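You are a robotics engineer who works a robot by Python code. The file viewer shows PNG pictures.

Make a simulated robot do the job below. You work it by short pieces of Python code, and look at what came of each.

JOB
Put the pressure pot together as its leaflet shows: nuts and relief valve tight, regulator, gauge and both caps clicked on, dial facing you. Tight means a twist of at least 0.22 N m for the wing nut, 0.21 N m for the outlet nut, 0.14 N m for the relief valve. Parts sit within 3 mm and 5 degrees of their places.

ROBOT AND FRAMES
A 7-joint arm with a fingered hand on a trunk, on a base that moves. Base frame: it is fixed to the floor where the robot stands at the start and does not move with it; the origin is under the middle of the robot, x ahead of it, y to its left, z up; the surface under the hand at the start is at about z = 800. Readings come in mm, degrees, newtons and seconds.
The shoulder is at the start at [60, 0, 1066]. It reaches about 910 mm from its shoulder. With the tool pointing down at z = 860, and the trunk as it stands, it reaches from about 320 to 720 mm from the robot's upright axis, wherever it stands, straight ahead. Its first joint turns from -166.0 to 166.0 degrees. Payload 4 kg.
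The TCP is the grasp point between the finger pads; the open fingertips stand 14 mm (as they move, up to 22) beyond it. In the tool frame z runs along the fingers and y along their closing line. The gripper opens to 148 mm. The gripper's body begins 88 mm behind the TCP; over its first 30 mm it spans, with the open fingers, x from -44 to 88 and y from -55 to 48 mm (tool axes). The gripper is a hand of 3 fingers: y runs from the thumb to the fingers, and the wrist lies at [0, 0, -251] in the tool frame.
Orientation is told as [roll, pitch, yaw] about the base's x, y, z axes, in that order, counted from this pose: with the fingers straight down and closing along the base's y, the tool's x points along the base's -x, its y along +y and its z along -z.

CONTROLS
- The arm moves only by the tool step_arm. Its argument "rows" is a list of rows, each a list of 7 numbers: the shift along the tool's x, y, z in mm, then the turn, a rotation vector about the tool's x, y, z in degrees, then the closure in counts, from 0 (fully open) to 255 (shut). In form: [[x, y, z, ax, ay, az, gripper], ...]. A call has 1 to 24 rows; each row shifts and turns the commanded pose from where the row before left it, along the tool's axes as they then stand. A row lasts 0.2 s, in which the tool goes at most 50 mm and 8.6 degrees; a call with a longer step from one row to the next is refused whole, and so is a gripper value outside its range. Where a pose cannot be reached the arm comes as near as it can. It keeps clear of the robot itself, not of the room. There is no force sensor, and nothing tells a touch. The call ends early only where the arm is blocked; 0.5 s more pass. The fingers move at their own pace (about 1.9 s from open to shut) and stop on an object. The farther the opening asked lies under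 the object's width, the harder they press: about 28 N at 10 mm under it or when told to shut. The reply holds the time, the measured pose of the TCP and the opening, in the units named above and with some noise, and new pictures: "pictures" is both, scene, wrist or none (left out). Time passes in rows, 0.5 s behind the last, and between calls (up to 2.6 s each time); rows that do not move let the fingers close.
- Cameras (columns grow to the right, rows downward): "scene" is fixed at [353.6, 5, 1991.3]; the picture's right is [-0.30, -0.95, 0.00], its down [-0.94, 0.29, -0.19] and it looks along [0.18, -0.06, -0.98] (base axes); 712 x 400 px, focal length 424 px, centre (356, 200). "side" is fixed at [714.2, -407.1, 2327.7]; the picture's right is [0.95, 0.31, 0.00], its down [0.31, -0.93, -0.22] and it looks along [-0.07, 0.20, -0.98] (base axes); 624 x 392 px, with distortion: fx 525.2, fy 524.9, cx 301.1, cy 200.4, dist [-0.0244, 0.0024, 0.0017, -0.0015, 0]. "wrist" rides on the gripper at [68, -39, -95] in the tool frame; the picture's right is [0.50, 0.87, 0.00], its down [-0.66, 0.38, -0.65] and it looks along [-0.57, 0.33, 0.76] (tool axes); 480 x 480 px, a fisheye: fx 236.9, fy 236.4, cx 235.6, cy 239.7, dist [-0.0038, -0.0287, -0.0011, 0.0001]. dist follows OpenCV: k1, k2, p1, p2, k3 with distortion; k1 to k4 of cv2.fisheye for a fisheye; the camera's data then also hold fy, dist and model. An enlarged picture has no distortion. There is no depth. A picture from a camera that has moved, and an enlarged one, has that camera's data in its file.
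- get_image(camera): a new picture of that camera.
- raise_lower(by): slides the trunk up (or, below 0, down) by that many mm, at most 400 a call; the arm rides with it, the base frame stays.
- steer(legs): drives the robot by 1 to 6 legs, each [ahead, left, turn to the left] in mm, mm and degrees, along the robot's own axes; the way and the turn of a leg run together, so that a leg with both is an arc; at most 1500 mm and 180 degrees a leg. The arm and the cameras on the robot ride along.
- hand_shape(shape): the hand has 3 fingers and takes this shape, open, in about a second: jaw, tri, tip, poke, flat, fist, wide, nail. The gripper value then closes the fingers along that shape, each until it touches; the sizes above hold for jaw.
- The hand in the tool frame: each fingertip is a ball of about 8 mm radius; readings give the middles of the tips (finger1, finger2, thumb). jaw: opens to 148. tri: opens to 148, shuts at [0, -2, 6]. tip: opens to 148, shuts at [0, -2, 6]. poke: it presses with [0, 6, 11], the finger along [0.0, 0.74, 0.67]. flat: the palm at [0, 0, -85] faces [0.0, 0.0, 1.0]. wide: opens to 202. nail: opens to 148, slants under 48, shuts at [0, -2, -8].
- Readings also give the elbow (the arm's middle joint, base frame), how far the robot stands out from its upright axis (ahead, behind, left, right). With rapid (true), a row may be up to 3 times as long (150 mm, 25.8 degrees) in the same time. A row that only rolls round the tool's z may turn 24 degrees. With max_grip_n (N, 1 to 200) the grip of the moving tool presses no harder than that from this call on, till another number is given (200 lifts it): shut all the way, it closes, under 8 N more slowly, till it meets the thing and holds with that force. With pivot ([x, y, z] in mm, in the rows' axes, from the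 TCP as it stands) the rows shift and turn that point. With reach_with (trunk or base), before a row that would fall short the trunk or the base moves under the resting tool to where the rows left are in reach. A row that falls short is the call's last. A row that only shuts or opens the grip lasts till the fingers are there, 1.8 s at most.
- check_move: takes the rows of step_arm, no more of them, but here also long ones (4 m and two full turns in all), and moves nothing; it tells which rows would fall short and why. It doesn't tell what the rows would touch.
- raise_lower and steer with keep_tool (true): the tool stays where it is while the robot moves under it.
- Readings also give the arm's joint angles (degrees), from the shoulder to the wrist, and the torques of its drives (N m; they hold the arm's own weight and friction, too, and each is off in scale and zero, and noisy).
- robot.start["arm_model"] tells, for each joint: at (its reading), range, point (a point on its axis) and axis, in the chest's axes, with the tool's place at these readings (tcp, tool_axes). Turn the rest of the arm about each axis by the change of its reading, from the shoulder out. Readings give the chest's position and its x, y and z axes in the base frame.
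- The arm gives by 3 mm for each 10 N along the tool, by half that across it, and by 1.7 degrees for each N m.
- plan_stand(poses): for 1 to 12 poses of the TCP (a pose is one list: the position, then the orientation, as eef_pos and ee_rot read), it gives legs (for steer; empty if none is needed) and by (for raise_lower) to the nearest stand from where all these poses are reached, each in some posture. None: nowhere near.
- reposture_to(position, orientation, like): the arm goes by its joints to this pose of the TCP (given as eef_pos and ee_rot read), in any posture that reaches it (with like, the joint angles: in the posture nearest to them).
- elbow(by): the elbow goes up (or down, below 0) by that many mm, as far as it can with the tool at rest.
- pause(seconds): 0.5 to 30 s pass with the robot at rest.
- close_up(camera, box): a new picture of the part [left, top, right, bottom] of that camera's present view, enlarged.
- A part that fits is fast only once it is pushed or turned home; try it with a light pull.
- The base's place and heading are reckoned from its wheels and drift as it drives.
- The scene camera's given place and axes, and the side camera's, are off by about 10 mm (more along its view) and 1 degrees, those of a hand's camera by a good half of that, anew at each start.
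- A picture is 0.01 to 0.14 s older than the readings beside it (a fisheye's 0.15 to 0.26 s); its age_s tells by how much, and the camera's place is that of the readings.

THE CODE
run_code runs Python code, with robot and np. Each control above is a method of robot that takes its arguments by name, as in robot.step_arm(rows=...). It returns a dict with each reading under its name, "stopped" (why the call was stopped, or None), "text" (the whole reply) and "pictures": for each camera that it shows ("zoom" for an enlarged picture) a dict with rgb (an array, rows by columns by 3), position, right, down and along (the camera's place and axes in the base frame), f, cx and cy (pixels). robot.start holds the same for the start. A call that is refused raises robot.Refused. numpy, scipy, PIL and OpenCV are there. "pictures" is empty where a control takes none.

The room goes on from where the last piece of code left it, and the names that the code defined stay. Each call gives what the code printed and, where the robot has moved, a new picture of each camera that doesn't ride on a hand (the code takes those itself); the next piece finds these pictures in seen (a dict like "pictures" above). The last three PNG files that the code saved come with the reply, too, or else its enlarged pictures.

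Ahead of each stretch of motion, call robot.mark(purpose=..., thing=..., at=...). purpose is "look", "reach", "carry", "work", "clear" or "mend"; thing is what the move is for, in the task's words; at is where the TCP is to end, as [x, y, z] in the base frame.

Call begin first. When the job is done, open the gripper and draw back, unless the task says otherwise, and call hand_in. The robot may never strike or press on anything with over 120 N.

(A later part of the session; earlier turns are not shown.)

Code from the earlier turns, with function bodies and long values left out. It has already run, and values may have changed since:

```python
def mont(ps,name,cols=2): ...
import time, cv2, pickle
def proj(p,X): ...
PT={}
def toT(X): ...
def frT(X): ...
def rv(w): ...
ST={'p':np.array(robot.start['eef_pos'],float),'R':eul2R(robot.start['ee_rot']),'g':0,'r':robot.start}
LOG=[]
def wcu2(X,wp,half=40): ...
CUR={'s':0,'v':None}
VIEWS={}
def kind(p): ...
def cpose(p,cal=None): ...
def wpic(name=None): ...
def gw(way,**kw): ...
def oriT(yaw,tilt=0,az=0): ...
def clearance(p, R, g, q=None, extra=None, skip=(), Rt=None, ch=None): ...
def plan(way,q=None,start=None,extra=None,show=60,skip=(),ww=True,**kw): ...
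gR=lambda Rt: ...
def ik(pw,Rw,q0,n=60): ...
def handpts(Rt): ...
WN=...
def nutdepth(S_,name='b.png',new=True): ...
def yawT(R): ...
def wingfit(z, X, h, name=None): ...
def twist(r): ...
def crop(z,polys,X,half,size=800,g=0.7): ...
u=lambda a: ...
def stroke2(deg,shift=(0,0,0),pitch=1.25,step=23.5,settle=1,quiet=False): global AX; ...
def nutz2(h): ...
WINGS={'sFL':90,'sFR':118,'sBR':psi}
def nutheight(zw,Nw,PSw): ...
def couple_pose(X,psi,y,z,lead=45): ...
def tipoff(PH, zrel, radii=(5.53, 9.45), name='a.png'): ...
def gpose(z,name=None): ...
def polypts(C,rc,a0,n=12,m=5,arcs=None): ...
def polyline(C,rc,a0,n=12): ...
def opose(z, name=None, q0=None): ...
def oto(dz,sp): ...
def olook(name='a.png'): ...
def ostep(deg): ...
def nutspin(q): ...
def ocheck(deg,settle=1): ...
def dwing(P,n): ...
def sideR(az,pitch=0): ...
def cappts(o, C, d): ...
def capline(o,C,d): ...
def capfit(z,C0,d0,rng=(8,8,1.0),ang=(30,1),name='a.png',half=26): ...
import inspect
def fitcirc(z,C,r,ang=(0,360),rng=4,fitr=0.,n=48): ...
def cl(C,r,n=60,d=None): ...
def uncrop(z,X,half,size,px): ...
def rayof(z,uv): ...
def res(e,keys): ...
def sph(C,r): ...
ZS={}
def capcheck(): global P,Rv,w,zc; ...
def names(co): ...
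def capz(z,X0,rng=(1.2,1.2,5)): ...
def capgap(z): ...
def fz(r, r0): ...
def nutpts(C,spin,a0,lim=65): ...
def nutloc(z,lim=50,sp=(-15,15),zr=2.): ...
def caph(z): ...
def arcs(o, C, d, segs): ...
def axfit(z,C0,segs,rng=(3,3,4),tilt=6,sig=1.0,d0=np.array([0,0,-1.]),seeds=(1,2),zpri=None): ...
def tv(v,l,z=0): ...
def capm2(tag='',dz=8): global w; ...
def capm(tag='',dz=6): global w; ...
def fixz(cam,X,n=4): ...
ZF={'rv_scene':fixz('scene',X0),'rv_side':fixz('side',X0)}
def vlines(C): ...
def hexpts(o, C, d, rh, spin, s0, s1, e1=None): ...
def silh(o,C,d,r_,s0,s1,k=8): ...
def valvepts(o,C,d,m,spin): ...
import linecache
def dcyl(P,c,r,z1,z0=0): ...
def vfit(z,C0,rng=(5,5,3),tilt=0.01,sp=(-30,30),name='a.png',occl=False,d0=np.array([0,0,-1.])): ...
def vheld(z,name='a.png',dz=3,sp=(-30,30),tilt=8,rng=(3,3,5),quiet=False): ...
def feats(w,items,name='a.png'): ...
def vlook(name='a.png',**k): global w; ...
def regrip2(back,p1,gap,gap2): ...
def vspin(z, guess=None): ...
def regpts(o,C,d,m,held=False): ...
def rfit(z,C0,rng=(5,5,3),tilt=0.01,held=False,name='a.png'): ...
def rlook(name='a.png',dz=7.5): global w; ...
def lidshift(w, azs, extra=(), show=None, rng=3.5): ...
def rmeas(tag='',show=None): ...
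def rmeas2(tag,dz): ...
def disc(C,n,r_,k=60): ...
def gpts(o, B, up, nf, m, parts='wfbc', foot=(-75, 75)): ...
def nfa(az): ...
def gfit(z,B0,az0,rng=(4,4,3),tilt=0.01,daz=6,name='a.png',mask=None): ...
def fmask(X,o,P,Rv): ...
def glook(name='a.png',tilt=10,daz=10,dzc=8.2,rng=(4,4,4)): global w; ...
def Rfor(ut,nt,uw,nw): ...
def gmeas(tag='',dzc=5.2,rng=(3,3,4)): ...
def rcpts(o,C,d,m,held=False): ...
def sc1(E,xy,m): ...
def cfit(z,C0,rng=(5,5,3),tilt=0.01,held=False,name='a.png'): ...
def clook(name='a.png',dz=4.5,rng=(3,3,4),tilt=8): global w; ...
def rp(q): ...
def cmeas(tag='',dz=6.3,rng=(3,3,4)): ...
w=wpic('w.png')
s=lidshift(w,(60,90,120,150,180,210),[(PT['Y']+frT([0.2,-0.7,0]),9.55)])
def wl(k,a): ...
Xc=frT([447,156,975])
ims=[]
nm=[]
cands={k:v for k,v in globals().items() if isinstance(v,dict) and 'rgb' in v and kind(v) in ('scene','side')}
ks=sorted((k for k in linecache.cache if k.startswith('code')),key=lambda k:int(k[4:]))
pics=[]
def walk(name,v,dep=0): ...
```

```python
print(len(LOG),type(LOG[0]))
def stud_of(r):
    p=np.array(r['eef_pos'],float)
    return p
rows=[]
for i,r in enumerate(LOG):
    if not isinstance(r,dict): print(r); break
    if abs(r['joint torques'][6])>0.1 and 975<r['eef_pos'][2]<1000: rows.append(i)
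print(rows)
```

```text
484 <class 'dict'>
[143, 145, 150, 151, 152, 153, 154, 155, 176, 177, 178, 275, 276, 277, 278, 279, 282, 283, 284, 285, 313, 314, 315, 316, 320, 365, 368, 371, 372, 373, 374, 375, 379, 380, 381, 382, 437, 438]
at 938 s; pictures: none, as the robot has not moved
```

```python
for a,b in ((138,158),(172,182),(272,289),(309,324)):
    print('-----')
    for i in range(a,b):
        r=LOG[i]; print(i,r['clock'],r['eef_pos'],'yaw %.1f'%(r['ee_rot'][2]),'hd',r['robot x, y, heading'][2],'tau7',r['joint torques'][6],'t56',r['joint torques'][4:6],r['fingertips'])
```

```text
] yaw 143.7 hd 27.8 tau7 0.06 t56 [1.5, 0.85] [[10.4, 4.9, 5.3], [-10.2, 6.6, 3.8], [0.1, -13.9, 4.9]]
142 257.8 [428.3, 95.2, 978.5] yaw 135.6 hd 27.8 tau7 0.0 t56 [1.45, 0.73] [[10.4, 4.9, 5.3], [-10.2, 6.6, 3.8], [0.1, -13.9, 4.9]]
143 258.5 [426.8, 95.2, 978.9] yaw 115.6 hd 27.8 tau7 0.12 t56 [1.95, 0.59] [[10.2, 4.0, 4.4], [-9.5, 6.2, 3.6], [-0.1, -11.9, 4.9]]
144 259.0 [426.9, 95.2, 978.9] yaw 107.9 hd 27.8 tau7 0.1 t56 [1.85, 0.06] [[10.2, 4.0, 4.4], [-9.5, 6.2, 3.6], [-0.7, -12.0, 4.2]]
145 259.2 [426.9, 95.2, 978.9] yaw 107.9 hd 27.8 tau7 0.12 t56 [1.84, 0.04] [[10.2, 4.0, 4.4], [-9.5, 6.2, 3.6], [-0.7, -12.0, 4.2]]
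146 260.8 [427.2, 97.9, 978.5] yaw 108.0 hd 27.8 tau7 -0.02 t56 [-0.02, -0.03] [[28.0, 16.3, 5.8], [-29.6, 15.2, 5.9], [-0.3, -31.6, 6.4]]
147 264.9 [427.3, 109.5, 983.9] yaw 57.7 hd 27.8 tau7 -0.02 t56 [0.07, -0.03] [[16.9, 10.3, 5.7], [-15.7, 9.0, 4.6], [0.2, -19.1, 5.6]]
148 266.0 [433.5, 106.7, 984.7] yaw 27.7 hd 27.8 tau7 -0.01 t56 [0.06, 0.11] [[20.7, 10.5, 7.0], [-19.0, 10.8, 6.0], [0.1, -22.0, 6.2]]
149 266.9 [436.9, 106.7, 985.4] yaw 13.3 hd 27.8 tau7 0.1 t56 [0.0, 0.29] [[22.1, 11.1, 7.0], [-19.0, 10.8, 6.0], [0.0, -22.4, 5.0]]
150 267.7 [437.5, 103.9, 985.2] yaw -1.9 hd 27.8 tau7 0.29 t56 [0.41, 1.2] [[20.5, 11.1, 5.9], [-19.0, 10.8, 6.0], [0.2, -22.4, 6.4]]
151 268.4 [439.5, 101.9, 984.8] yaw -9.9 hd 27.8 tau7 0.23 t56 [0.35, 0.44] [[20.4, 10.7, 5.7], [-19.0, 10.8, 6.0], [0.2, -22.4, 6.4]]
152 269.0 [439.0, 102.2, 984.9] yaw -9.9 hd 27.8 tau7 0.2 t56 [0.09, 0.25] [[18.8, 10.8, 6.2], [-19.0, 10.8, 6.0], [0.2, -22.4, 6.4]]
153 271.0 [439.4, 98.9, 986.1] yaw -24.7 hd 27.8 tau7 0.3 t56 [0.83, 1.19] [[21.1, 11.5, 5.6], [-19.0, 10.8, 6.0], [-0.2, -21.4, 6.4]]
154 272.0 [439.7, 95.7, 984.1] yaw -34.5 hd 27.8 tau7 0.42 t56 [1.11, 1.52] [[21.5, 10.4, 6.6], [-19.0, 10.8, 6.0], [0.3, -22.4, 5.6]]
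155 272.7 [439.5, 95.6, 984.2] yaw -34.4 hd 27.8 tau7 0.48 t56 [0.96, 1.37] [[21.8, 11.6, 5.6], [-19.0, 10.8, 6.0], [0.2, -21.2, 5.7]]
156 277.1 [721.2, -87.2, 848.7] yaw 7.1 hd 27.8 tau7 0.01 t56 [-0.02, -0.32] [[18.5, 10.3, 6.3], [-19.0, 10.8, 6.0], [-0.3, -22.9, 6.5]]
157 279.6 [710.8, -84.2, 817.3] yaw 3.6 hd 27.8 tau7 -0.02 t56 [-0.06, 0.01] [[16.7, 10.5, 6.1], [-18.6, 10.4, 6.1], [-0.3, -19.9, 6.0]]
-----
172 320.9 [388.8, -28.9, 982.2] yaw 82.6 hd 27.8 tau7 -0.03 t56 [0.51, -0.01] [[10.8, 6.1, 6.2], [-7.4, 6.8, 4.7], [0.1, -10.6, 6.3]]
173 323.1 [388.7, -27.6, 982.2] yaw 82.6 hd 27.8 tau7 -0.03 t56 [0.02, 0.0] [[27.2, 16.9, 5.8], [-27.5, 16.5, 5.1], [0.8, -32.0, 4.9]]
174 327.0 [391.7, -37.8, 984.1] yaw 17.5 hd 27.8 tau7 -0.01 t56 [0.05, -0.36] [[17.4, 9.7, 3.3], [-13.7, 7.9, 2.6], [0.3, -18.5, 2.9]]
175 331.0 [395.1, -22.2, 985.5] yaw 137.4 hd 27.8 tau7 0.1 t56 [1.15, 0.17] [[19.9, 10.4, 5.3], [-17.7, 13.6, 6.5], [-0.4, -21.5, 6.1]]
176 332.4 [397.2, -26.5, 985.8] yaw 108.2 hd 27.8 tau7 0.31 t56 [1.81, -0.37] [[20.5, 7.2, 5.4], [-19.2, 15.0, 6.7], [-0.4, -21.5, 6.1]]
177 333.3 [398.1, -28.7, 986.0] yaw 98.5 hd 27.8 tau7 0.49 t56 [1.86, -0.56] [[19.7, 3.6, 5.2], [-19.0, 18.6, 6.0], [-0.4, -21.5, 6.1]]
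178 334.0 [398.1, -28.7, 986.3] yaw 98.6 hd 27.8 tau7 0.55 t56 [1.91, -0.64] [[19.7, 3.6, 5.2], [-18.9, 18.0, 6.7], [-0.4, -21.5, 6.1]]
179 336.1 [396.0, -21.7, 1017.7] yaw 127.6 hd 27.8 tau7 -0.03 t56 [0.02, 0.01] [[21.6, 14.3, 6.0], [-22.7, 12.3, 5.7], [0.7, -25.7, 6.2]]
180 337.5 [421.3, -27.6, 1076.6] yaw 137.6 hd 27.8 tau7 -0.04 t56 [0.15, 0.05] [[25.7, 14.5, 6.4], [-25.4, 14.7, 5.4], [-0.3, -29.6, 5.5]]
181 344.8 [186.3, -1002.9, 1077.7] yaw 93.6 hd -16.1 tau7 0.02 t56 [-0.02, 0.02] [[25.7, 14.5, 6.4], [-25.4, 14.7, 5.4], [-0.3, -29.6, 5.5]]
-----
272 549.9 [511.8, -67.2, 983.2] yaw -111.5 hd 28.4 tau7 -0.01 t56 [0.07, -0.25] [[15.7, 10.1, 5.3], [-16.4, 10.0, 3.8], [-0.1, -20.2, 4.8]]
273 553.4 [519.6, -49.5, 984.1] yaw 13.4 hd 28.4 tau7 0.05 t56 [-0.16, -0.73] [[19.9, 10.3, 6.7], [-17.3, 9.7, 5.2], [-0.1, -20.2, 4.8]]
274 554.5 [520.2, -52.4, 982.9] yaw -6.6 hd 28.4 tau7 0.09 t56 [0.23, -0.53] [[19.9, 10.3, 6.7], [-17.3, 9.7, 5.2], [-0.1, -20.2, 4.8]]
275 555.3 [522.1, -55.5, 983.9] yaw -21.5 hd 28.4 tau7 0.12 t56 [0.35, -0.99] [[19.9, 10.3, 6.7], [-17.3, 9.7, 5.2], [-0.1, -20.2, 4.8]]
276 556.1 [523.4, -58.8, 983.0] yaw -36.6 hd 28.4 tau7 0.11 t56 [0.8, -0.78] [[20.7, 10.4, 6.8], [-17.3, 9.7, 5.2], [-0.1, -20.2, 4.8]]
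277 556.9 [521.4, -61.9, 985.1] yaw -51.5 hd 28.4 tau7 0.18 t56 [0.7, -0.67] [[23.0, 10.4, 7.4], [-17.3, 9.7, 5.2], [-0.1, -20.2, 4.8]]
278 557.7 [521.1, -65.5, 983.5] yaw -66.3 hd 28.4 tau7 0.22 t56 [1.14, -0.4] [[22.8, 9.8, 6.2], [-17.3, 9.7, 5.2], [-0.1, -20.2, 4.8]]
279 558.7 [516.3, -68.7, 983.4] yaw -84.1 hd 28.4 tau7 0.23 t56 [1.66, -0.58] [[24.5, 10.3, 6.5], [-17.3, 9.7, 5.2], [-0.1, -20.2, 4.8]]
280 559.2 [518.5, -64.5, 983.7] yaw -74.7 hd 28.4 tau7 0.05 t56 [0.36, -0.2] [[20.6, 9.7, 6.3], [-17.3, 9.7, 5.2], [0.8, -19.8, 5.8]]
281 562.2 [520.1, -63.8, 984.1] yaw 61.5 hd 28.4 tau7 0.01 t56 [-0.29, -0.08] [[16.2, 9.4, 4.0], [-17.3, 9.7, 5.2], [0.0, -20.4, 4.3]]
282 563.7 [514.7, -66.9, 983.3] yaw 26.4 hd 28.4 tau7 0.13 t56 [0.09, 0.23] [[20.2, 5.8, 6.0], [-20.6, 16.4, 7.8], [-0.3, -21.2, 5.8]]
283 564.6 [511.1, -66.8, 983.0] yaw 12.0 hd 28.4 tau7 0.29 t56 [-0.46, 0.2] [[22.7, 6.3, 5.2], [-19.8, 15.8, 7.4], [-0.3, -21.2, 5.8]]
284 565.6 [511.0, -68.7, 983.8] yaw 2.2 hd 28.4 tau7 0.43 t56 [-0.6, 0.64] [[21.4, 7.5, 6.2], [-19.9, 14.0, 6.7], [-0.3, -21.2, 5.8]]
285 566.5 [510.9, -69.1, 983.3] yaw 2.4 hd 28.4 tau7 0.44 t56 [-0.29, 0.73] [[19.6, 10.3, 5.9], [-19.8, 11.8, 6.0], [-0.3, -21.2, 5.8]]
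286 571.8 [414.6, -178.6, 840.3] yaw 169.4 hd 28.4 tau7 -0.01 t56 [0.15, -0.06] [[22.0, 13.5, 6.3], [-22.2, 12.8, 5.5], [-0.6, -25.3, 5.5]]
287 572.3 [414.4, -178.6, 840.7] yaw 169.3 hd 28.4 tau7 -0.02 t56 [0.09, 0.03] [[22.0, 13.5, 6.3], [-22.2, 12.8, 5.5], [-0.6, -25.3, 5.5]]
288 573.8 [415.9, -178.2, 815.9] yaw 170.2 hd 28.4 tau7 -0.03 t56 [-0.01, 0.04] [[22.0, 13.5, 6.3], [-22.2, 12.8, 5.5], [-0.6, -25.3, 5.5]]
-----
309 628.8 [538.5, 66.0, 982.7] yaw 45.1 hd 28.4 tau7 -0.06 t56 [0.45, -0.06] [[18.9, 11.2, 5.9], [-19.5, 11.4, 5.9], [0.2, -21.6, 6.2]]
310 629.5 [538.9, 68.5, 983.3] yaw 30.2 hd 28.4 tau7 -0.01 t56 [0.25, 0.1] [[18.9, 11.2, 5.9], [-19.2, 12.3, 6.2], [0.2, -21.6, 6.2]]
311 630.2 [538.8, 71.9, 982.4] yaw 15.3 hd 28.4 tau7 0.03 t56 [0.31, 0.18] [[18.9, 11.2, 5.9], [-17.2, 10.8, 5.1], [0.2, -21.6, 6.2]]
312 631.0 [540.0, 75.1, 982.6] yaw 0.6 hd 28.4 tau7 0.06 t56 [0.37, -0.22] [[18.9, 11.2, 5.9], [-17.8, 11.3, 4.9], [0.3, -23.4, 6.5]]
313 631.9 [541.6, 76.9, 981.8] yaw -14.4 hd 28.4 tau7 0.11 t56 [0.48, -0.23] [[18.9, 11.2, 5.9], [-18.0, 11.5, 6.3], [0.3, -23.4, 6.5]]
314 632.8 [544.1, 78.0, 984.5] yaw -29.3 hd 28.4 tau7 0.24 t56 [1.01, -0.09] [[18.9, 11.2, 5.9], [-17.5, 12.1, 5.4], [0.1, -23.9, 6.6]]
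315 633.7 [545.5, 79.6, 983.4] yaw -38.9 hd 28.4 tau7 0.34 t56 [0.72, 0.12] [[18.9, 11.2, 5.9], [-17.5, 12.1, 5.4], [0.0, -23.7, 5.9]]
316 634.6 [547.5, 79.6, 983.6] yaw -46.8 hd 28.4 tau7 0.37 t56 [0.9, 0.4] [[18.9, 11.2, 5.9], [-17.5, 12.1, 5.4], [0.0, -23.7, 5.9]]
317 638.6 [410.4, 102.3, 1014.4] yaw 58.3 hd 28.4 tau7 0.01 t56 [-0.04, 0.01] [[18.9, 11.2, 5.9], [-19.4, 11.1, 6.5], [-0.1, -22.4, 5.1]]
318 640.2 [412.6, 104.7, 985.5] yaw 58.4 hd 28.4 tau7 0.0 t56 [-0.15, 0.06] [[18.9, 11.2, 5.9], [-19.4, 11.1, 6.5], [-0.1, -22.4, 5.1]]
319 641.5 [410.7, 111.4, 985.8] yaw 30.5 hd 28.4 tau7 0.1 t56 [-0.01, -0.85] [[18.9, 11.2, 5.9], [-16.7, 13.7, 5.9], [0.0, -24.4, 6.2]]
320 642.4 [413.8, 113.5, 985.3] yaw 19.5 hd 28.4 tau7 0.45 t56 [1.21, -2.11] [[18.9, 11.2, 5.9], [-13.8, 14.4, 5.5], [-0.4, -25.9, 6.4]]
321 647.4 [469.1, -404.4, 1025.7] yaw 43.1 hd 28.4 tau7 -0.05 t56 [-0.06, 0.0] [[18.9, 11.2, 5.9], [-19.6, 11.6, 6.6], [-0.4, -21.9, 6.2]]
322 648.7 [473.5, -400.9, 993.6] yaw 43.7 hd 28.4 tau7 0.0 t56 [-0.04, 0.11] [[18.9, 11.2, 5.9], [-19.6, 11.6, 6.6], [-0.4, -21.9, 6.2]]
323 650.0 [473.5, -401.1, 993.2] yaw 43.8 hd 28.4 tau7 -0.01 t56 [-0.06, 0.1] [[8.7, 5.0, 6.0], [-9.4, 5.5, 6.2], [-0.2, -8.4, 6.2]]
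at 938 s; pictures: none, as the robot has not moved
```

```python
import os,time
print(sorted([(f,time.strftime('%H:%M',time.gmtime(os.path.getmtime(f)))) for f in os.listdir('.') if f.endswith(('.png','.pkl','.npy','.npz'))],key=lambda t:t[1]))
ims=[]; seenid=set()
for n,v in pics:
    if id(v['rgb']) in seenid: continue
    seenid.add(id(v['rgb']))
    if 'view' in v and not 60<v['view']<210: continue
    if n.split('.')[0] in ('MS','MD','S0','D0','RD2','ZF','ZS','ZZ','seen','zs','zs2','zz','robot','sd'): continue
    for k in ('FL','FR','BR','BL'):
        try:
            X=PT['s'+k]; o,Rc=cpose(v); 
            if (X-o)@Rc[:,2]<20: continue
            uv=proj(v,X)[0]; H,W=np.asarray(v['rgb']).shape[:2]
            if 5<uv[0]<W-5 and 5<uv[1]<H-5:
                im=crop(v,[wl(k,{'FL':106,'FR':118,'BR':17,'BL':34}[k])],X,32,300); cv2.putText(im,'%s %s %s'%(n,k,v.get('view','')),(3,14),0,0.45,(255,255,0),1); ims.append(im)
        except Exception as ex_: pass
print(len(ims))
if ims: mont(ims[:30],'a.png',6)
```

```text
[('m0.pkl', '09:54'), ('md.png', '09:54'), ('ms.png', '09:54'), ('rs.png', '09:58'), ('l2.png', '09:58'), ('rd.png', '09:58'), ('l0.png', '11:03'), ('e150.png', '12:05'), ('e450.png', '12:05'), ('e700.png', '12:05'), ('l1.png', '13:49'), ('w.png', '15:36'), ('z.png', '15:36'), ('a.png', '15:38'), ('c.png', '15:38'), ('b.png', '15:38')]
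70
at 938 s; pictures: a.png
```

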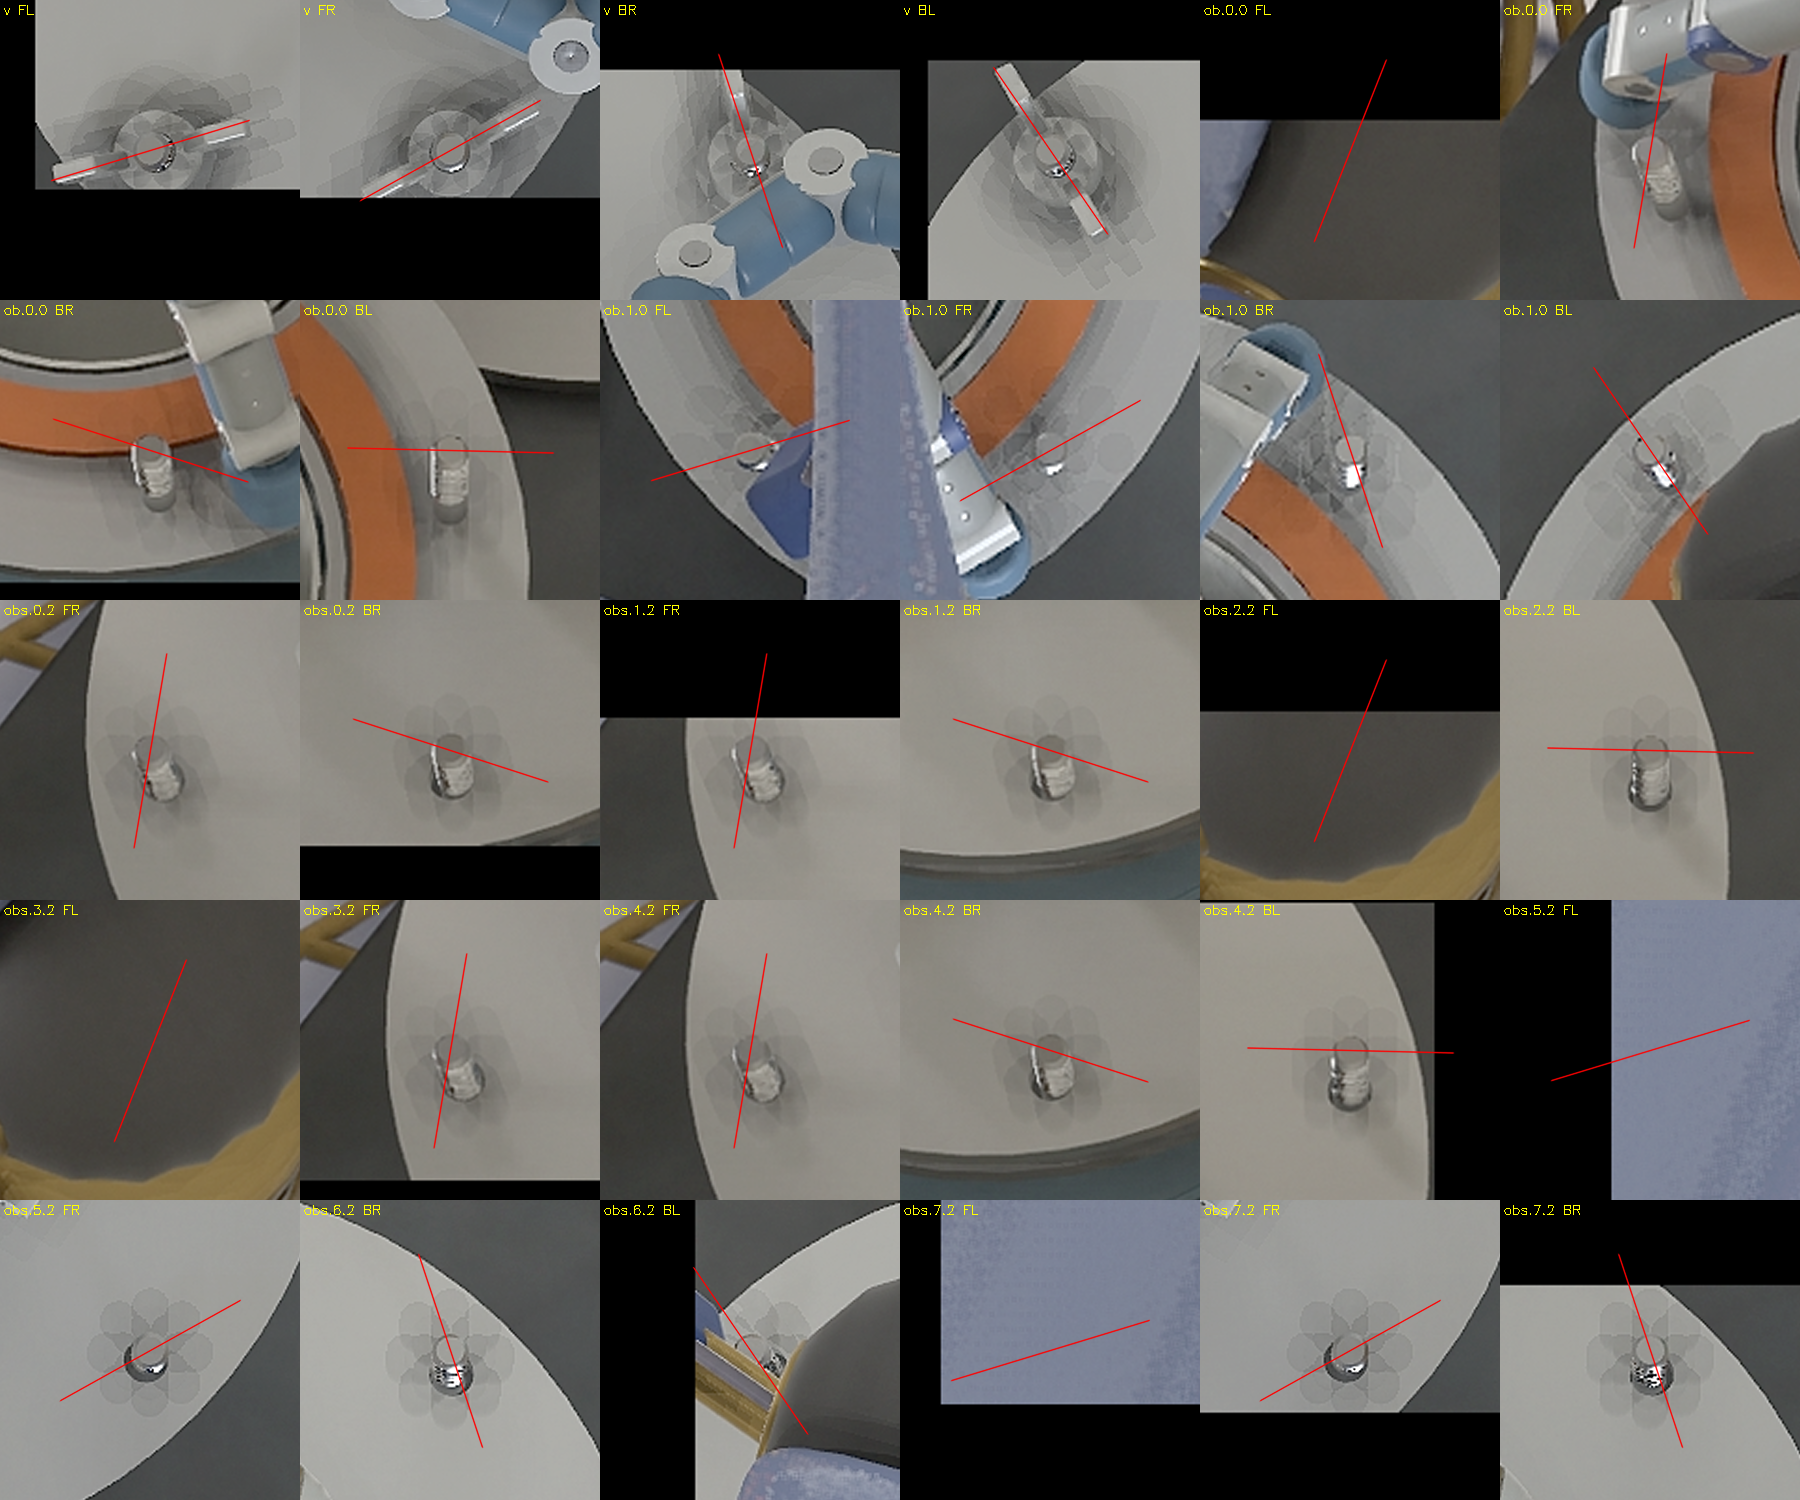

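```python
mont([cv2.resize(i,(240,240),interpolation=cv2.INTER_AREA) for i in ims[30:]],'a.png',8)
for k in ('FL','BL','BR','FR'):
    X=PT['s'+k]+s; zq=wcu2(X,w,40); print(k,wingfit(zq,X,9.0),end='; ')
print(WN)
```

```text
FL 106.0; BL 27.0; BR 64.0; FR 118.0; def nutdepth(S_,name='b.png',new=True):
    if new: wpic()
    VIEWS[CUR['v']]['e']=np.array([0.5,0,0,0,0,0.]); z=wcu2(S_-[0,0,10],CUR['w'],42); X,h=coax(z,WN,S_,5,name=name); print('stud in view',(X-S_).round(2),'stands out',round(h,2),'gap to washer',round(9.2-h,2)); return X,h

[(3, 0, 0, 0, 355), (4.3, 0, 1, -100, 100), (9, 0, 1, -22, 22), (9, -12, 1, -18, 18), (11.5, -21.2, 0, -22, 22), (11.5, -24.2, 0, -18, 18), (9, 0, 1, 115, 140), (9, 0, 1, 220, 245)]
at 938 s; pictures: a.png
```

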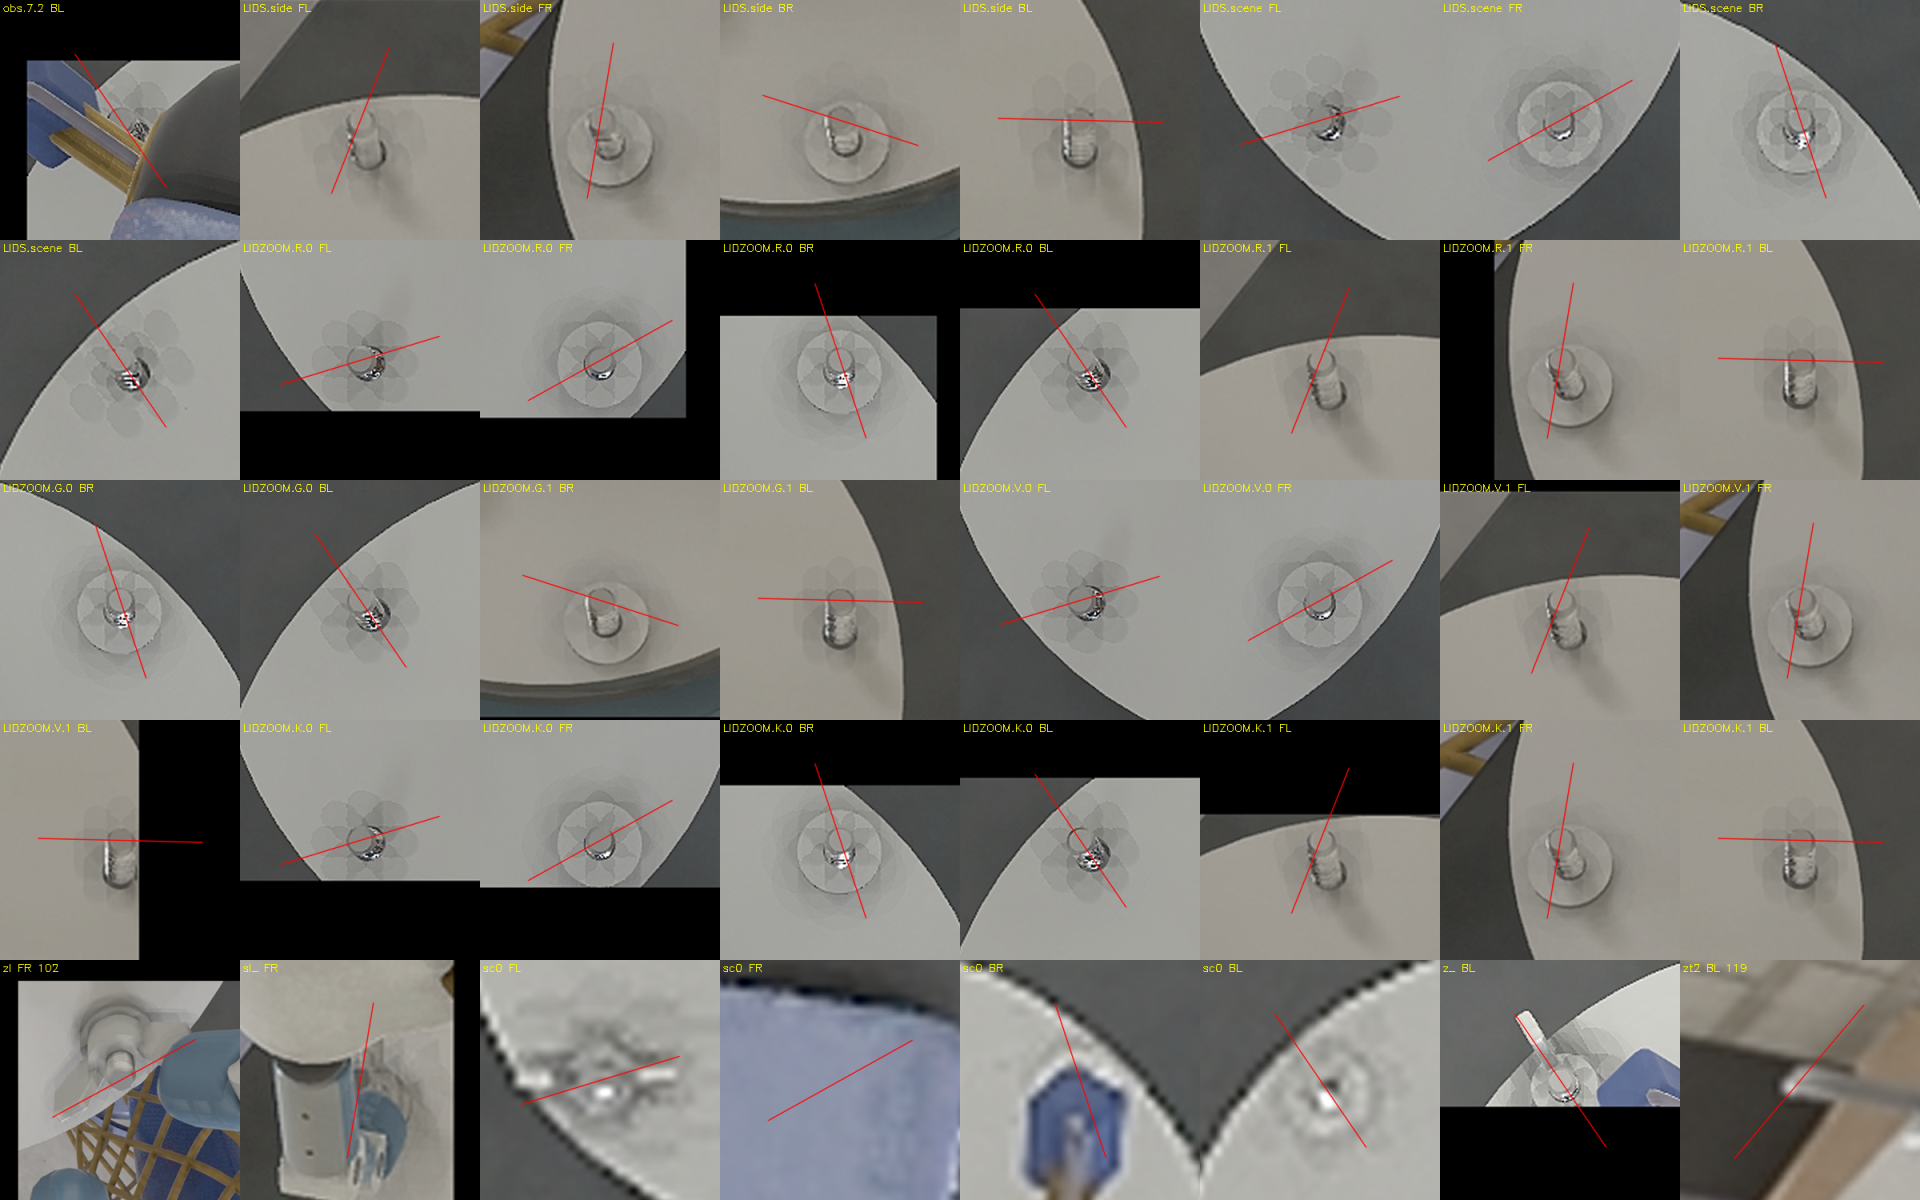

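```python
WINGS.update(sFL=106,sBL=34,sBR=17,sFR=118)
FAZ={0:150,1:30,2:270}   # finger azimuth from the yaw: f1, f2, thumb
def cpl(S,phi,side,k,ta=0,tb=0,zt=979.5,Rt=22.):
    # two tips on the line phi through the stud, the third finger k towards phi+90*side; ta leans the wrist towards the third finger, tb towards phi
    a3=phi+90*side; R=oriT(a3-FAZ[k]); e3=frT(u(a3)); e1=frT(u(phi)); mid=R.T@(-e3*Rt/2)+[0,0,5.7]
    M=rv(np.cross([0,0,1.],e3)*ta+np.cross([0,0,1.],e1)*tb); R=M@R
    return np.array([S[0],S[1],zt])-R@mid,R
SK=('wings','studs','table','wall','box','tent','cans','lbox','tray','stand','holder','mailer','sock')
res_={}
for n in ('sFL','sBL','sBR','sFR'):
    psi=WINGS[n]; out=[]
    for side in (1,-1):
        for ta in (-20,-15,-10,-5,0,5,10,15,20):
            for tb in (-8,-4,0,4,8):
                cl_=min(((v[0],kk,v[1]) for phi in np.linspace(psi+42,psi-12,7) for kk,v in clearance(*cpl(PT[n],phi,side,2,ta,tb),gR(22),skip=SK).items()))
                out.append((cl_[0]-0.25*abs(ta)-0.5*abs(tb),side,ta,tb,cl_))
    out.sort(key=lambda t:-t[0]); res_[n]=out; print(n,[o_[1:] for o_ in out[:4]],'| level',[o_[1:] for o_ in out if o_[2]==0 and o_[3]==0])
```

```text
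sFL [(-1, -20, 0, (4.5, 'redc', 'thlink')), (-1, -20, 4, (6.2, 'redc', 'thlink')), (-1, -20, 8, (7.3, 'pot', 'f2tip')), (1, 10, 8, (4.2, 'pot', 'thtip'))] | level [(1, 0, 0, (-6.5, 'redc', 'f2link')), (-1, 0, 0, (-8.1, 'redc', 'thlink'))]
sBL [(1, 5, 8, (3.2, 'gaug', 'f2link')), (-1, 5, 8, (3.2, 'redc', 'f1link')), (1, 10, 8, (4.2, 'gaug', 'f2link')), (-1, 0, 8, (1.7, 'redc', 'f1link'))] | level [(1, 0, 0, (-6.2, 'gaug', 'f2link')), (-1, 0, 0, (-6.5, 'redc', 'f1link'))]
sBR [(-1, 10, 4, (8.2, 'pot', 'thtip')), (-1, 10, 0, (5.8, 'cap', 'f1link')), (-1, 5, 4, (5.7, 'gaug', 'f2link')), (-1, 5, 0, (3.4, 'cap', 'f1link'))] | level [(-1, 0, 0, (1.7, 'cap', 'f1link')), (1, 0, 0, (-9.0, 'gaug', 'thlink'))]
sFR [(1, 10, 0, (9.9, 'pot', 'f1tip')), (1, 5, 0, (8.6, 'cap', 'f2link')), (1, 5, 4, (8.6, 'pot', 'f1tip')), (-1, -20, 0, (9.9, 'pot', 'f1tip'))] | level [(1, 0, 0, (4.4, 'cap', 'f2link')), (-1, 0, 0, (-9.0, 'cap', 'thlink'))]
at 938 s; pictures: none, as the robot has not moved
```

```python
SK2=SK+('pot',)
def lowclear(P,R):
    H,nm=handpts(22.); X=toT(H[:,:3]@R.T+P); d=dcyl(X,np.array([447,156.6]),110,961.3,938)-H[:,3]; return d.min()
def cplw(S,phi,side,k,lean,zt=979.3,Rt=22.):
    # as cpl, but the lean (a horizontal vector in table axes, degrees) stays fixed in the room
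    a3=phi+90*side; R=oriT(a3-FAZ[k]); mid=R.T@(-frT(u(a3))*Rt/2)+[0,0,5.7]; R=rv(np.cross([0,0,1.],frT([lean[0],lean[1],0])))@R
    return np.array([S[0],S[1],zt])-R@mid,R
BEST={}
for n in ('sFL','sBL','sBR','sFR'):
    psi=WINGS[n]; out=[]
    for side in (1,-1):
        for ta in range(-24,25,4):
            for tb in (-9,-6,-3,0,3,6,9):
                lean=u(psi+8+90*side)[:2]*ta+u(psi+8)[:2]*tb; c=[]; lo=[]
                for phi in np.linspace(psi+42,psi-4,6):
                    P_,R_=cplw(PT[n],phi,side,2,lean); c+=[(v[0],kk,v[1],round(phi-psi)) for kk,v in clearance(P_,R_,gR(22),skip=SK2).items()]; lo.append(lowclear(P_,R_))
                m_=min(c); out.append((min(m_[0],min(lo)+3)-0.1*abs(ta)-0.4*abs(tb),side,ta,tb,lean.round(1),m_,round(min(lo),1)))
    out.sort(key=lambda t:-t[0]); BEST[n]=out
    print(n)
    for o_ in out[:3]+[next(x for x in out if x[1]!=out[0][1])]: print('   ',o_[1:])
```

```text
sFL
    (-1, -20, 3, array([-19.5,  -5.4]), (7.6, 'redc', 'thlink', -4), np.float64(5.4))
    (-1, -24, 0, array([-21.9,  -9.8]), (6.6, 'valve', 'f1link', 14), np.float64(5.6))
    (-1, -24, 3, array([-23.1,  -7. ]), (9.2, 'valve', 'f1link', 14), np.float64(4.7))
    (1, 12, 3, array([-12.2,  -2.1]), (4.7, 'redc', 'f2link', 42), np.float64(2.8))
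sBL
    (1, 12, 3, array([-5.8, 10.9]), (4.7, 'gaug', 'f2link', 33), np.float64(2.6))
    (1, 12, 6, array([-3.6, 12.9]), (6.5, 'gaug', 'f2link', 42), np.float64(2.3))
    (1, 8, 9, array([ 1.3, 12. ]), (5.8, 'gaug', 'f2link', 42), np.float64(4.2))
    (-1, 4, 9, array([9.4, 3. ]), (3.6, 'redc', 'f1link', -4), np.float64(5.5))
sBR
    (-1, 12, 0, array([  5.1, -10.9]), (11.2, 'gaug', 'f2link', 42), np.float64(7.5))
    (-1, 12, 3, array([ 7.8, -9.6]), (11.4, 'gaug', 'f2link', 42), np.float64(7.9))
    (-1, 16, 0, array([  6.8, -14.5]), (14.2, 'gaug', 'f2link', 42), np.float64(6.8))
    (1, -24, 0, array([ 10.1, -21.8]), (5.0, 'gaug', 'thlink', -4), np.float64(5.4))
sFR
    (1, 8, 0, array([-6.5, -4.7]), (12.5, 'cap', 'f2link', 42), np.float64(8.2))
    (1, 12, 0, array([-9.7, -7.1]), (16.8, 'cap', 'f2link', 42), np.float64(7.5))
    (1, 8, -3, array([-4.7, -7.1]), (12.4, 'cap', 'f2link', 42), np.float64(8.2))
    (-1, -20, 0, array([-16.2, -11.8]), (9.8, 'cap', 'thlink', -4), np.float64(6.1))
at 938 s; pictures: none, as the robot has not moved
```

```python
OPT={'sFL':[(1,(-12.2,-2.1)),(1,(-11,3.)),(1,(-9,6.)),(-1,(-19.5,-5.4))],'sBL':[(1,(-2,12.5))],'sBR':[(-1,(6,-10))],'sFR':[(1,(-6.5,-4.7))]}
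for n,os_ in OPT.items():
    psi=WINGS[n]
    for side,lean in os_:
        c=[];lo=[]
        for phi in np.linspace(psi+42,psi-4,6):
            P_,R_=cplw(PT[n],phi,side,2,lean); c+=[(v[0],kk,v[1],round(phi-psi)) for kk,v in clearance(P_,R_,gR(22),skip=SK2).items()]; lo.append(lowclear(P_,R_))
        print(n,side,lean,min(c),round(min(lo),1))
        for k in range(3):
            P_,R_=cplw(PT[n],psi+42,side,k,lean); q,e_=ik(P_,R_,[45,10,10,120,0,50,0]); P2,R2=cplw(PT[n],psi-4,side,k,lean); q2,e2=ik(P2,R2,q)
            print('    k',k,'yaw',round((psi+42+90*side-FAZ[k])%360),q.round(),np.round(e_,2) if np.ndim(e_)==0 else np.round(np.linalg.norm(e_),2),q2.round())
```

```text
sFL 1 (-12.2, -2.1) (4.8, 'redc', 'f2link', 42) 2.8
    k 0 yaw 88 [  42.   -0.   13.  147.   -4.   18. -158.] 27.95 [  41.   -0.   14.  147.   -5.   18. -109.]
    k 1 yaw 208 [ 42.  -0.  13. 147.  -4.  18.  82.] 28.13 [ 42.  -0.  15. 147.  -5.  18. 131.]
    k 2 yaw 328 [ 42.  -0.  13. 147.  -4.  18. -38.] 28.21 [ 42.  -0.  14. 147.  -5.  18.  11.]
sFL 1 (-11, 3.0) (4.4, 'redc', 'f2link', 42) 4.5
    k 0 yaw 88 [  44.    2.   20.  147.  -19.   23. -140.] 5.73 [ 42.   2.  19. 147. -20.  23. -92.]
    k 1 yaw 208 [ 36.   2.  11. 147. -18.  23.  99.] 5.89 [ 33.   1.  11. 147. -19.  23. 148.]
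    k 2 yaw 328 [ 40.   2.  16. 147. -19.  23. -21.] 5.98 [ 37.   2.  15. 147. -19.  23.  28.]
sFL 1 (-9, 6.0) (3.1, 'redc', 'f2link', 42) 6.2
    k 0 yaw 88 [  46.    3.   24.  145.  -23.   28. -135.] 0.0 [ 42.   3.  22. 146. -23.  27. -87.]
    k 1 yaw 208 [ 31.   3.   9. 145. -21.  27. 103.] 0.0 [ 28.   3.   7. 146. -21.  27. 151.]
    k 2 yaw 328 [ 38.   3.  16. 145. -22.  27. -16.] 0.01 [ 34.   3.  14. 146. -22.  27.  32.]
sFL -1 (-19.5, -5.4) (7.6, 'redc', 'thlink', -4) 5.4
    k 0 yaw 268 [ 45.  -3.  18. 147.  -1.   9.  21.] 65.03 [ 50.  -2.  21. 147.   4.   9.  60.]
    k 1 yaw 28 [ 28.  -2.   1. 147.  -6.   9. -94.] 64.86 [ 33.  -2.   4. 147.  -0.   9. -56.]
    k 2 yaw 148 [ 84.  -4.  56. 147.  18.   9. 122.] 64.72 [ 98.  -6.  67. 147.  31.  10. 154.]
sBL 1 (-2, 12.5) (6.1, 'gaug', 'f2link', 42) 3.0
    k 0 yaw 16 [ 44.  26.  22. 113. -30.  49. -64.] 0.01 [ 35.  26.  12. 111. -24.  48. -22.]
    k 1 yaw 136 [ -7.  31. -40. 113.  10.  45. 143.] 0.02 [-21.  42. -60. 111.  30.  50. 172.]
    k 2 yaw 256 [ 24.  25.  -2. 113. -16.  46.  45.] 0.01 [ 14.  26. -13. 111. -10.  45.  86.]
sBR -1 (6, -10) (11.0, 'gaug', 'f2link', 42) 7.9
    k 0 yaw 179 [ 48.  31. -12. 103.  17.  56.  66.] 0.01 [ 41.  32. -22. 104.  23.  57. 106.]
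    k 1 yaw 299 [ 68.  31.  13. 103.   2.  54. -42.] 0.01 [ 61.  30.   3. 104.   8.  54.  -2.]
    k 2 yaw 59 [  91.   39.   45.  103.  -21.   57. -143.] 0.01 [  85.   34.   35.  104.  -12.   55. -104.]
sFR 1 (-6.5, -4.7) (12.5, 'cap', 'f2link', 42) 8.2
    k 0 yaw 100 [ 50.   4. -14. 144.  16.  28. 138.] 0.0 [ -4.   8. -69. 145.  28.  30. 172.]
    k 1 yaw 220 [ 59.   4.  -5. 144.  15.  28.  19.] 0.0 [ 56.   3.  -7. 145.  15.  28.  66.]
    k 2 yaw 340 [  67.    4.    4.  144.   13.   28. -100.] 0.0 [ 65.   3.   2. 145.  14.  28. -54.]
at 938 s; pictures: none, as the robot has not moved
```

```python
RCON=18.0
def padpose(S,wa,fa,k,Rt,off,lean=(0,0),zt=980.3):
    # finger k (at table azimuth fa from the TCP) has its ball off mm behind the mid-plane of the wing that points to wa
    tip=np.array([S[0],S[1],zt])+frT(u(wa)*RCON+u(wa+90)*off); R=oriT(fa-FAZ[k]); tt=R.T@frT(u(fa))*Rt+[0,0,5.7]; R=rv(np.cross([0,0,1.],frT([lean[0],lean[1],0])))@R
    return tip-R@tt,R
def ownclear(P,R,Rt,n,wa,k):
    H,nm=handpts(Rt); keep=np.array([not x.startswith(('f1','f2','th')[k]) for x in nm]); X=toT(H[keep,:3]@R.T+P); old=WINGS[n]; WINGS[n]=wa; d=dwing(X,n)-H[keep,3]; WINGS[n]=old; return d.min()
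for n,wa,k in (('sFL',106,2),('sBL',34,2),('sBR',17,0),('sFR',298,0)):
    out=[]
    for dl in range(-35,36,5):
        for Rt in (22,26,30,36):
            for ln in (0,6):
                lean=(toT(PT[n])[:2]-[447,156.6])/94*ln; c=[]
                for w_,off in ((wa,16),(wa,9),(wa-10,7),(wa-20,6)):
                    P_,R_=padpose(PT[n],w_,wa+82+dl,k,Rt,off,lean); c+=[(v[0],kk,v[1]) for kk,v in clearance(P_,R_,gR(Rt),skip=SK2).items()]+[(round(ownclear(P_,R_,Rt,n,w_,k),1),'own',''),(round(lowclear(P_,R_)+4,1),'lid','')]
                m_=min(c); out.append((min(m_[0],12)-0.12*abs(dl)-0.2*ln,wa+82+dl,Rt,ln,m_))
    out.sort(key=lambda t:-t[0]); print(n,[o_[1:] for o_ in out[:4]])
```

```text
sFL [(223, 36, 6, (12.4, 'redc', 'f2link')), (223, 30, 6, (11.1, 'redc', 'f2link')), (223, 26, 6, (10.2, 'redc', 'f2link')), (223, 22, 6, (9.4, 'redc', 'f2link'))]
sBL [(141, 36, 0, (np.float64(14.7), 'lid', '')), (146, 26, 0, (np.float64(14.2), 'own', '')), (146, 30, 0, (np.float64(14.7), 'lid', '')), (146, 36, 0, (np.float64(14.8), 'lid', ''))]
sBR [(84, 36, 6, (11.6, 'gaug', 'f1link')), (89, 36, 6, (10.4, 'gaug', 'f1link')), (79, 36, 6, (np.float64(11.3), 'own', '')), (94, 36, 6, (9.2, 'gaug', 'f1link'))]
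sFR [(380, 36, 6, (np.float64(13.4), 'lid', '')), (375, 36, 6, (np.float64(12.7), 'lid', '')), (385, 36, 6, (13.2, 'cap', 'f1link')), (370, 36, 6, (np.float64(12.2), 'lid', ''))]
at 938 s; pictures: none, as the robot has not moved
```

```python
def padcl(n,wa,k,fa,Rt,lean):
    c=[]
    for w_,off in ((wa,16),(wa,9),(wa-10,7),(wa-20,6)):
        P_,R_=padpose(PT[n],w_,fa,k,Rt,off,lean); c+=[(v[0],kk,v[1]) for kk,v in clearance(P_,R_,gR(Rt),skip=SK2).items()]+[(round(float(ownclear(P_,R_,Rt,n,w_,k)),1),'own',''),(round(float(lowclear(P_,R_)),1),'lid','')]
    return sorted(c)[:2]
for fa in (170,180,190,200,210):
    for Rt in (26,32):
        for lean in ((0,0),(-3,12),(-4,18)):
            P_,R_=padpose(PT['sFL'],106,fa,2,Rt,16,lean); q,e_=ik(P_,R_,[45,10,10,120,0,50,0]); print(fa,Rt,lean,padcl('sFL',106,2,fa,Rt,lean),q.round(),round(float(np.linalg.norm(e_)),1))
```

```text
170 26 (0, 0) [(-1.3, 'own', ''), (5.4, 'redc', 'f2link')] [ 37.   9.  10. 137.  -2.  35.  30.] 0.0
170 26 (-3, 12) [(-0.9, 'own', ''), (4.8, 'redc', 'f2link')] [ 26.  10.   9. 135. -22.  40.  55.] 0.0
170 26 (-4, 18) [(0.5, 'own', ''), (5.8, 'redc', 'f2link')] [ 21.  12.   8. 134. -28.  44.  65.] 0.0
170 32 (0, 0) [(0.7, 'redc', 'f2link'), (2.2, 'regu', 'f2link')] [ 37.   9.   9. 136.  -3.  35.  29.] 0.0
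170 32 (-3, 12) [(-0.5, 'redc', 'f2link'), (3.3, 'regu', 'f2link')] [ 26.  11.   8. 134. -21.  40.  55.] 0.0
170 32 (-4, 18) [(-0.8, 'redc', 'f2link'), (3.5, 'redc', 'f2link')] [ 21.  13.   8. 133. -28.  44.  64.] 0.0
180 26 (0, 0) [(-4.9, 'redc', 'f2link'), (-0.8, 'redc', 'f2link')] [ 37.   9.  11. 136.  -3.  35.  21.] 0.0
180 26 (-3, 12) [(-3.8, 'redc', 'f2link'), (0.3, 'redc', 'f2link')] [ 26.  11.  10. 135. -22.  40.  46.] 0.0
180 26 (-4, 18) [(-1.6, 'redc', 'f2link'), (2.0, 'redc', 'f2link')] [ 21.  13.  10. 133. -28.  44.  56.] 0.0
180 32 (0, 0) [(-9.0, 'redc', 'f2link'), (-5.9, 'redc', 'f2link')] [ 37.  10.  11. 135.  -3.  35.  21.] 0.0
180 32 (-3, 12) [(-9.0, 'redc', 'f2link'), (-6.9, 'redc', 'f2link')] [ 26.  11.  10. 134. -22.  40.  46.] 0.0
180 32 (-4, 18) [(-8.4, 'redc', 'f2link'), (-4.5, 'redc', 'f2link')] [ 21.  14.   9. 132. -28.  45.  55.] 0.0
190 26 (0, 0) [(-9.0, 'redc', 'f2link'), (-9.0, 'redc', 'f2link')] [ 38.   9.  13. 136.  -3.  35.  12.] 0.0
190 26 (-3, 12) [(-7.6, 'redc', 'f2link'), (-4.3, 'redc', 'f2link')] [ 27.  11.  11. 135. -22.  40.  37.] 0.0
190 26 (-4, 18) [(-4.3, 'redc', 'f2link'), (-1.6, 'redc', 'f2link')] [ 21.  13.  11. 133. -29.  45.  47.] 0.0
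190 32 (0, 0) [(-9.0, 'redc', 'f2link'), (-9.0, 'redc', 'f2link')] [ 38.  10.  12. 135.  -4.  36.  12.] 0.0
190 32 (-3, 12) [(-9.0, 'redc', 'f2link'), (-9.0, 'redc', 'f2link')] [ 26.  12.  11. 133. -22.  40.  37.] 0.0
190 32 (-4, 18) [(-8.7, 'redc', 'f2link'), (-6.6, 'redc', 'f2link')] [ 21.  14.  10. 132. -28.  45.  46.] 0.0
200 26 (0, 0) [(-9.0, 'redc', 'f2link'), (-9.0, 'redc', 'f2link')] [ 39.   9.  14. 136.  -4.  35.   4.] 0.0
200 26 (-3, 12) [(-4.8, 'redc', 'f2link'), (-4.2, 'redc', 'f2link')] [ 27.  11.  13. 134. -23.  40.  29.] 0.0
200 26 (-4, 18) [(0.0, 'redc', 'f2link'), (0.8, 'redc', 'f2link')] [ 22.  14.  12. 133. -29.  45.  38.] 0.0
200 32 (0, 0) [(-9.0, 'redc', 'f2link'), (-9.0, 'redc', 'f2link')] [ 38.  10.  14. 135.  -4.  36.   4.] 0.0
200 32 (-3, 12) [(-7.4, 'redc', 'f2link'), (-7.2, 'redc', 'f2link')] [ 27.  12.  12. 133. -23.  41.  28.] 0.0
200 32 (-4, 18) [(-2.9, 'redc', 'f2link'), (-2.8, 'redc', 'f2link')] [ 22.  15.  11. 132. -29.  45.  37.] 0.0
210 26 (0, 0) [(-7.2, 'redc', 'f2link'), (-7.2, 'redc', 'f2link')] [ 39.   9.  16. 136.  -4.  35.  -5.] 0.0
210 26 (-3, 12) [(2.2, 'redc', 'f2link'), (2.3, 'redc', 'f2link')] [ 28.  12.  14. 134. -23.  40.  20.] 0.0
210 26 (-4, 18) [(7.0, 'redc', 'f2link'), (7.3, 'redc', 'f2link')] [ 22.  14.  13. 133. -29.  45.  29.] 0.0
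210 32 (0, 0) [(-8.9, 'redc', 'f2link'), (-7.7, 'redc', 'f2link')] [ 39.  10.  16. 135.  -5.  36.  -5.] 0.0
210 32 (-3, 12) [(1.0, 'redc', 'f2link'), (1.7, 'redc', 'f2link')] [ 27.  13.  14. 133. -23.  41.  20.] 0.0
210 32 (-4, 18) [(6.1, 'redc', 'f2link'), (6.6, 'redc', 'f2link')] [ 22.  15.  13. 132. -29.  45.  29.] 0.0
at 938 s; pictures: none, as the robot has not moved
```

```python
PAD={'sBL':dict(wa=34,k=2,fa=142,Rt=34,lean=(0,0)),'sFL':dict(wa=106,k=2,fa=220,Rt=32,lean=(-4,12)),'sBR':dict(wa=17,k=0,fa=84,Rt=36,lean=(4,-5)),'sFR':dict(wa=298,k=0,fa=20,Rt=36,lean=(-4,-4))}
for n,c in PAD.items(): print(n,padcl(n,c['wa'],c['k'],c['fa'],c['Rt'],c['lean']))
c=PAD['sBL']; P1,R1=padpose(PT['sBL'],c['wa'],c['fa'],c['k'],c['Rt'],16,c['lean']); g1=gR(c['Rt']); print(toT(P1),yawT(R1))
way=[(P1+frT([-25,30,105]),R1,g1,35),(P1+[0,0,62],R1,g1,25),(P1+[0,0,28],R1,g1,14)]
ps,Q=plan(way+[(P1,R1,g1,8)],show=40); print(gw(way+[(P1,R1,g1,8)],check=True))
```

```text
sBL [(10.7, 'lid', ''), (10.7, 'lid', '')]
sFL [(9.9, 'lid', ''), (10.1, 'lid', '')]
sBR [(8.5, 'lid', ''), (8.7, 'lid', '')]
sFR [(9.5, 'lid', ''), (9.5, 'lid', '')]
[546.41 225.38 986.  ] -128.49488357925753
rows 16 q end [ 36.  29.   2. 104.  -1.  47.  50.] qmin [ 36.   1.   2. 101.  -5.  47.  27.] qmax [ 43.  29.  30. 114.  -1.  64.  57.] {'pot': (10.7, 'f2tip', 15), 'studs': (12.1, 'thtip', 14), 'wings': (5.8, 'thtip', 14), 'gaug': (15.3, 'f2link', 15)}
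every row is in reach
fingertips at the last pose, as now bent (base frame): [[662.0, 70.0, 980.0], [547.0, -12.0, 980.0], [533.0, 129.0, 980.0]]
at 938 s; pictures: scene, side
```

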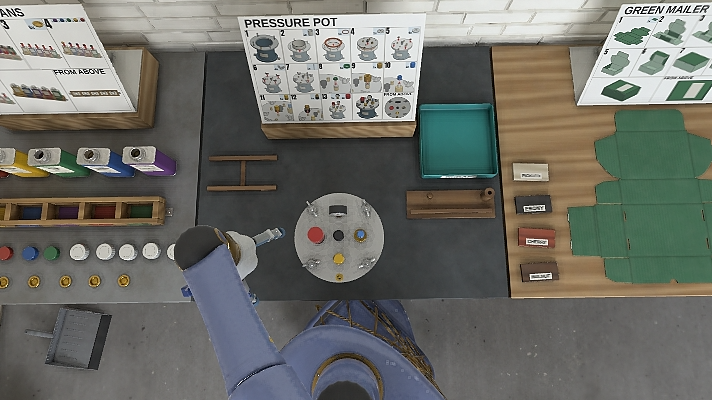

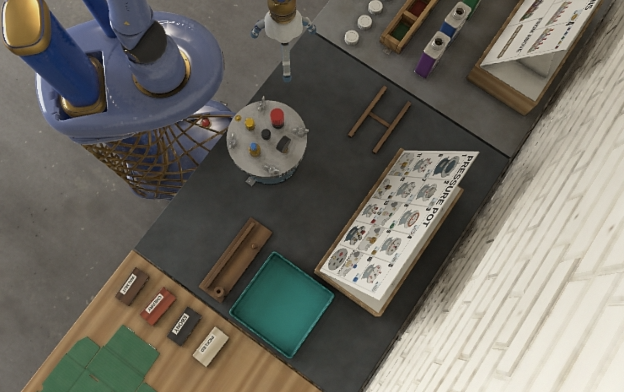

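```python
import inspect
robot.mark(purpose='mend',thing='wing nut',at=[float(x) for x in P1])
print(gw(way,check=True))
r=gw(way,settle=2,max_grip_n=200); r0=ST['r']
print(r['stopped'], r['eef_pos'], r['ee_rot'], r.get('joint angles'))
w=wpic('a.png')
X,h=nutdepth(PT['sBL'],'b.png',new=False)
z=wcu2(PT['sBL']-[0,0,10],CUR['w'],42); print(wingfit(z,X,h,'c.png'))
print(twist(ST['r']))
```

```text
every row is in reach
fingertips at the last pose, as now bent (base frame): [[662.0, 70.0, 1008.0], [547.0, -12.0, 1008.0], [533.0, 129.0, 1008.0]]
t 941.1 pos [580.8, 62.6, 1014.2] rot [-0.1, 0.1, -144.7] err [ 0.41 -0.78  0.2 ] [ 0.14 -0.02 -0.18] gap 51.8 q [49.5, 27.5, 19.0, 102.6, -10.9, 51.7, 57.4] tau [0.28, -11.77, 1.3, -6.08, 0.09, -0.07, -0.02] chest [73.7, 81.7, 1153.1]  
None [580.8, 62.6, 1014.2] [-0.1, 0.1, -144.7] [49.5, 27.5, 19.0, 102.6, -10.9, 51.7, 57.4]
stud in view [ 0.59  0.56 -0.32] stands out 8.58 gap to washer 0.62
32.0
(np.float64(-0.06581048081376417), array([0.23, 0.42]))
at 941 s; pictures: scene, side, a.png, b.png, c.png
```

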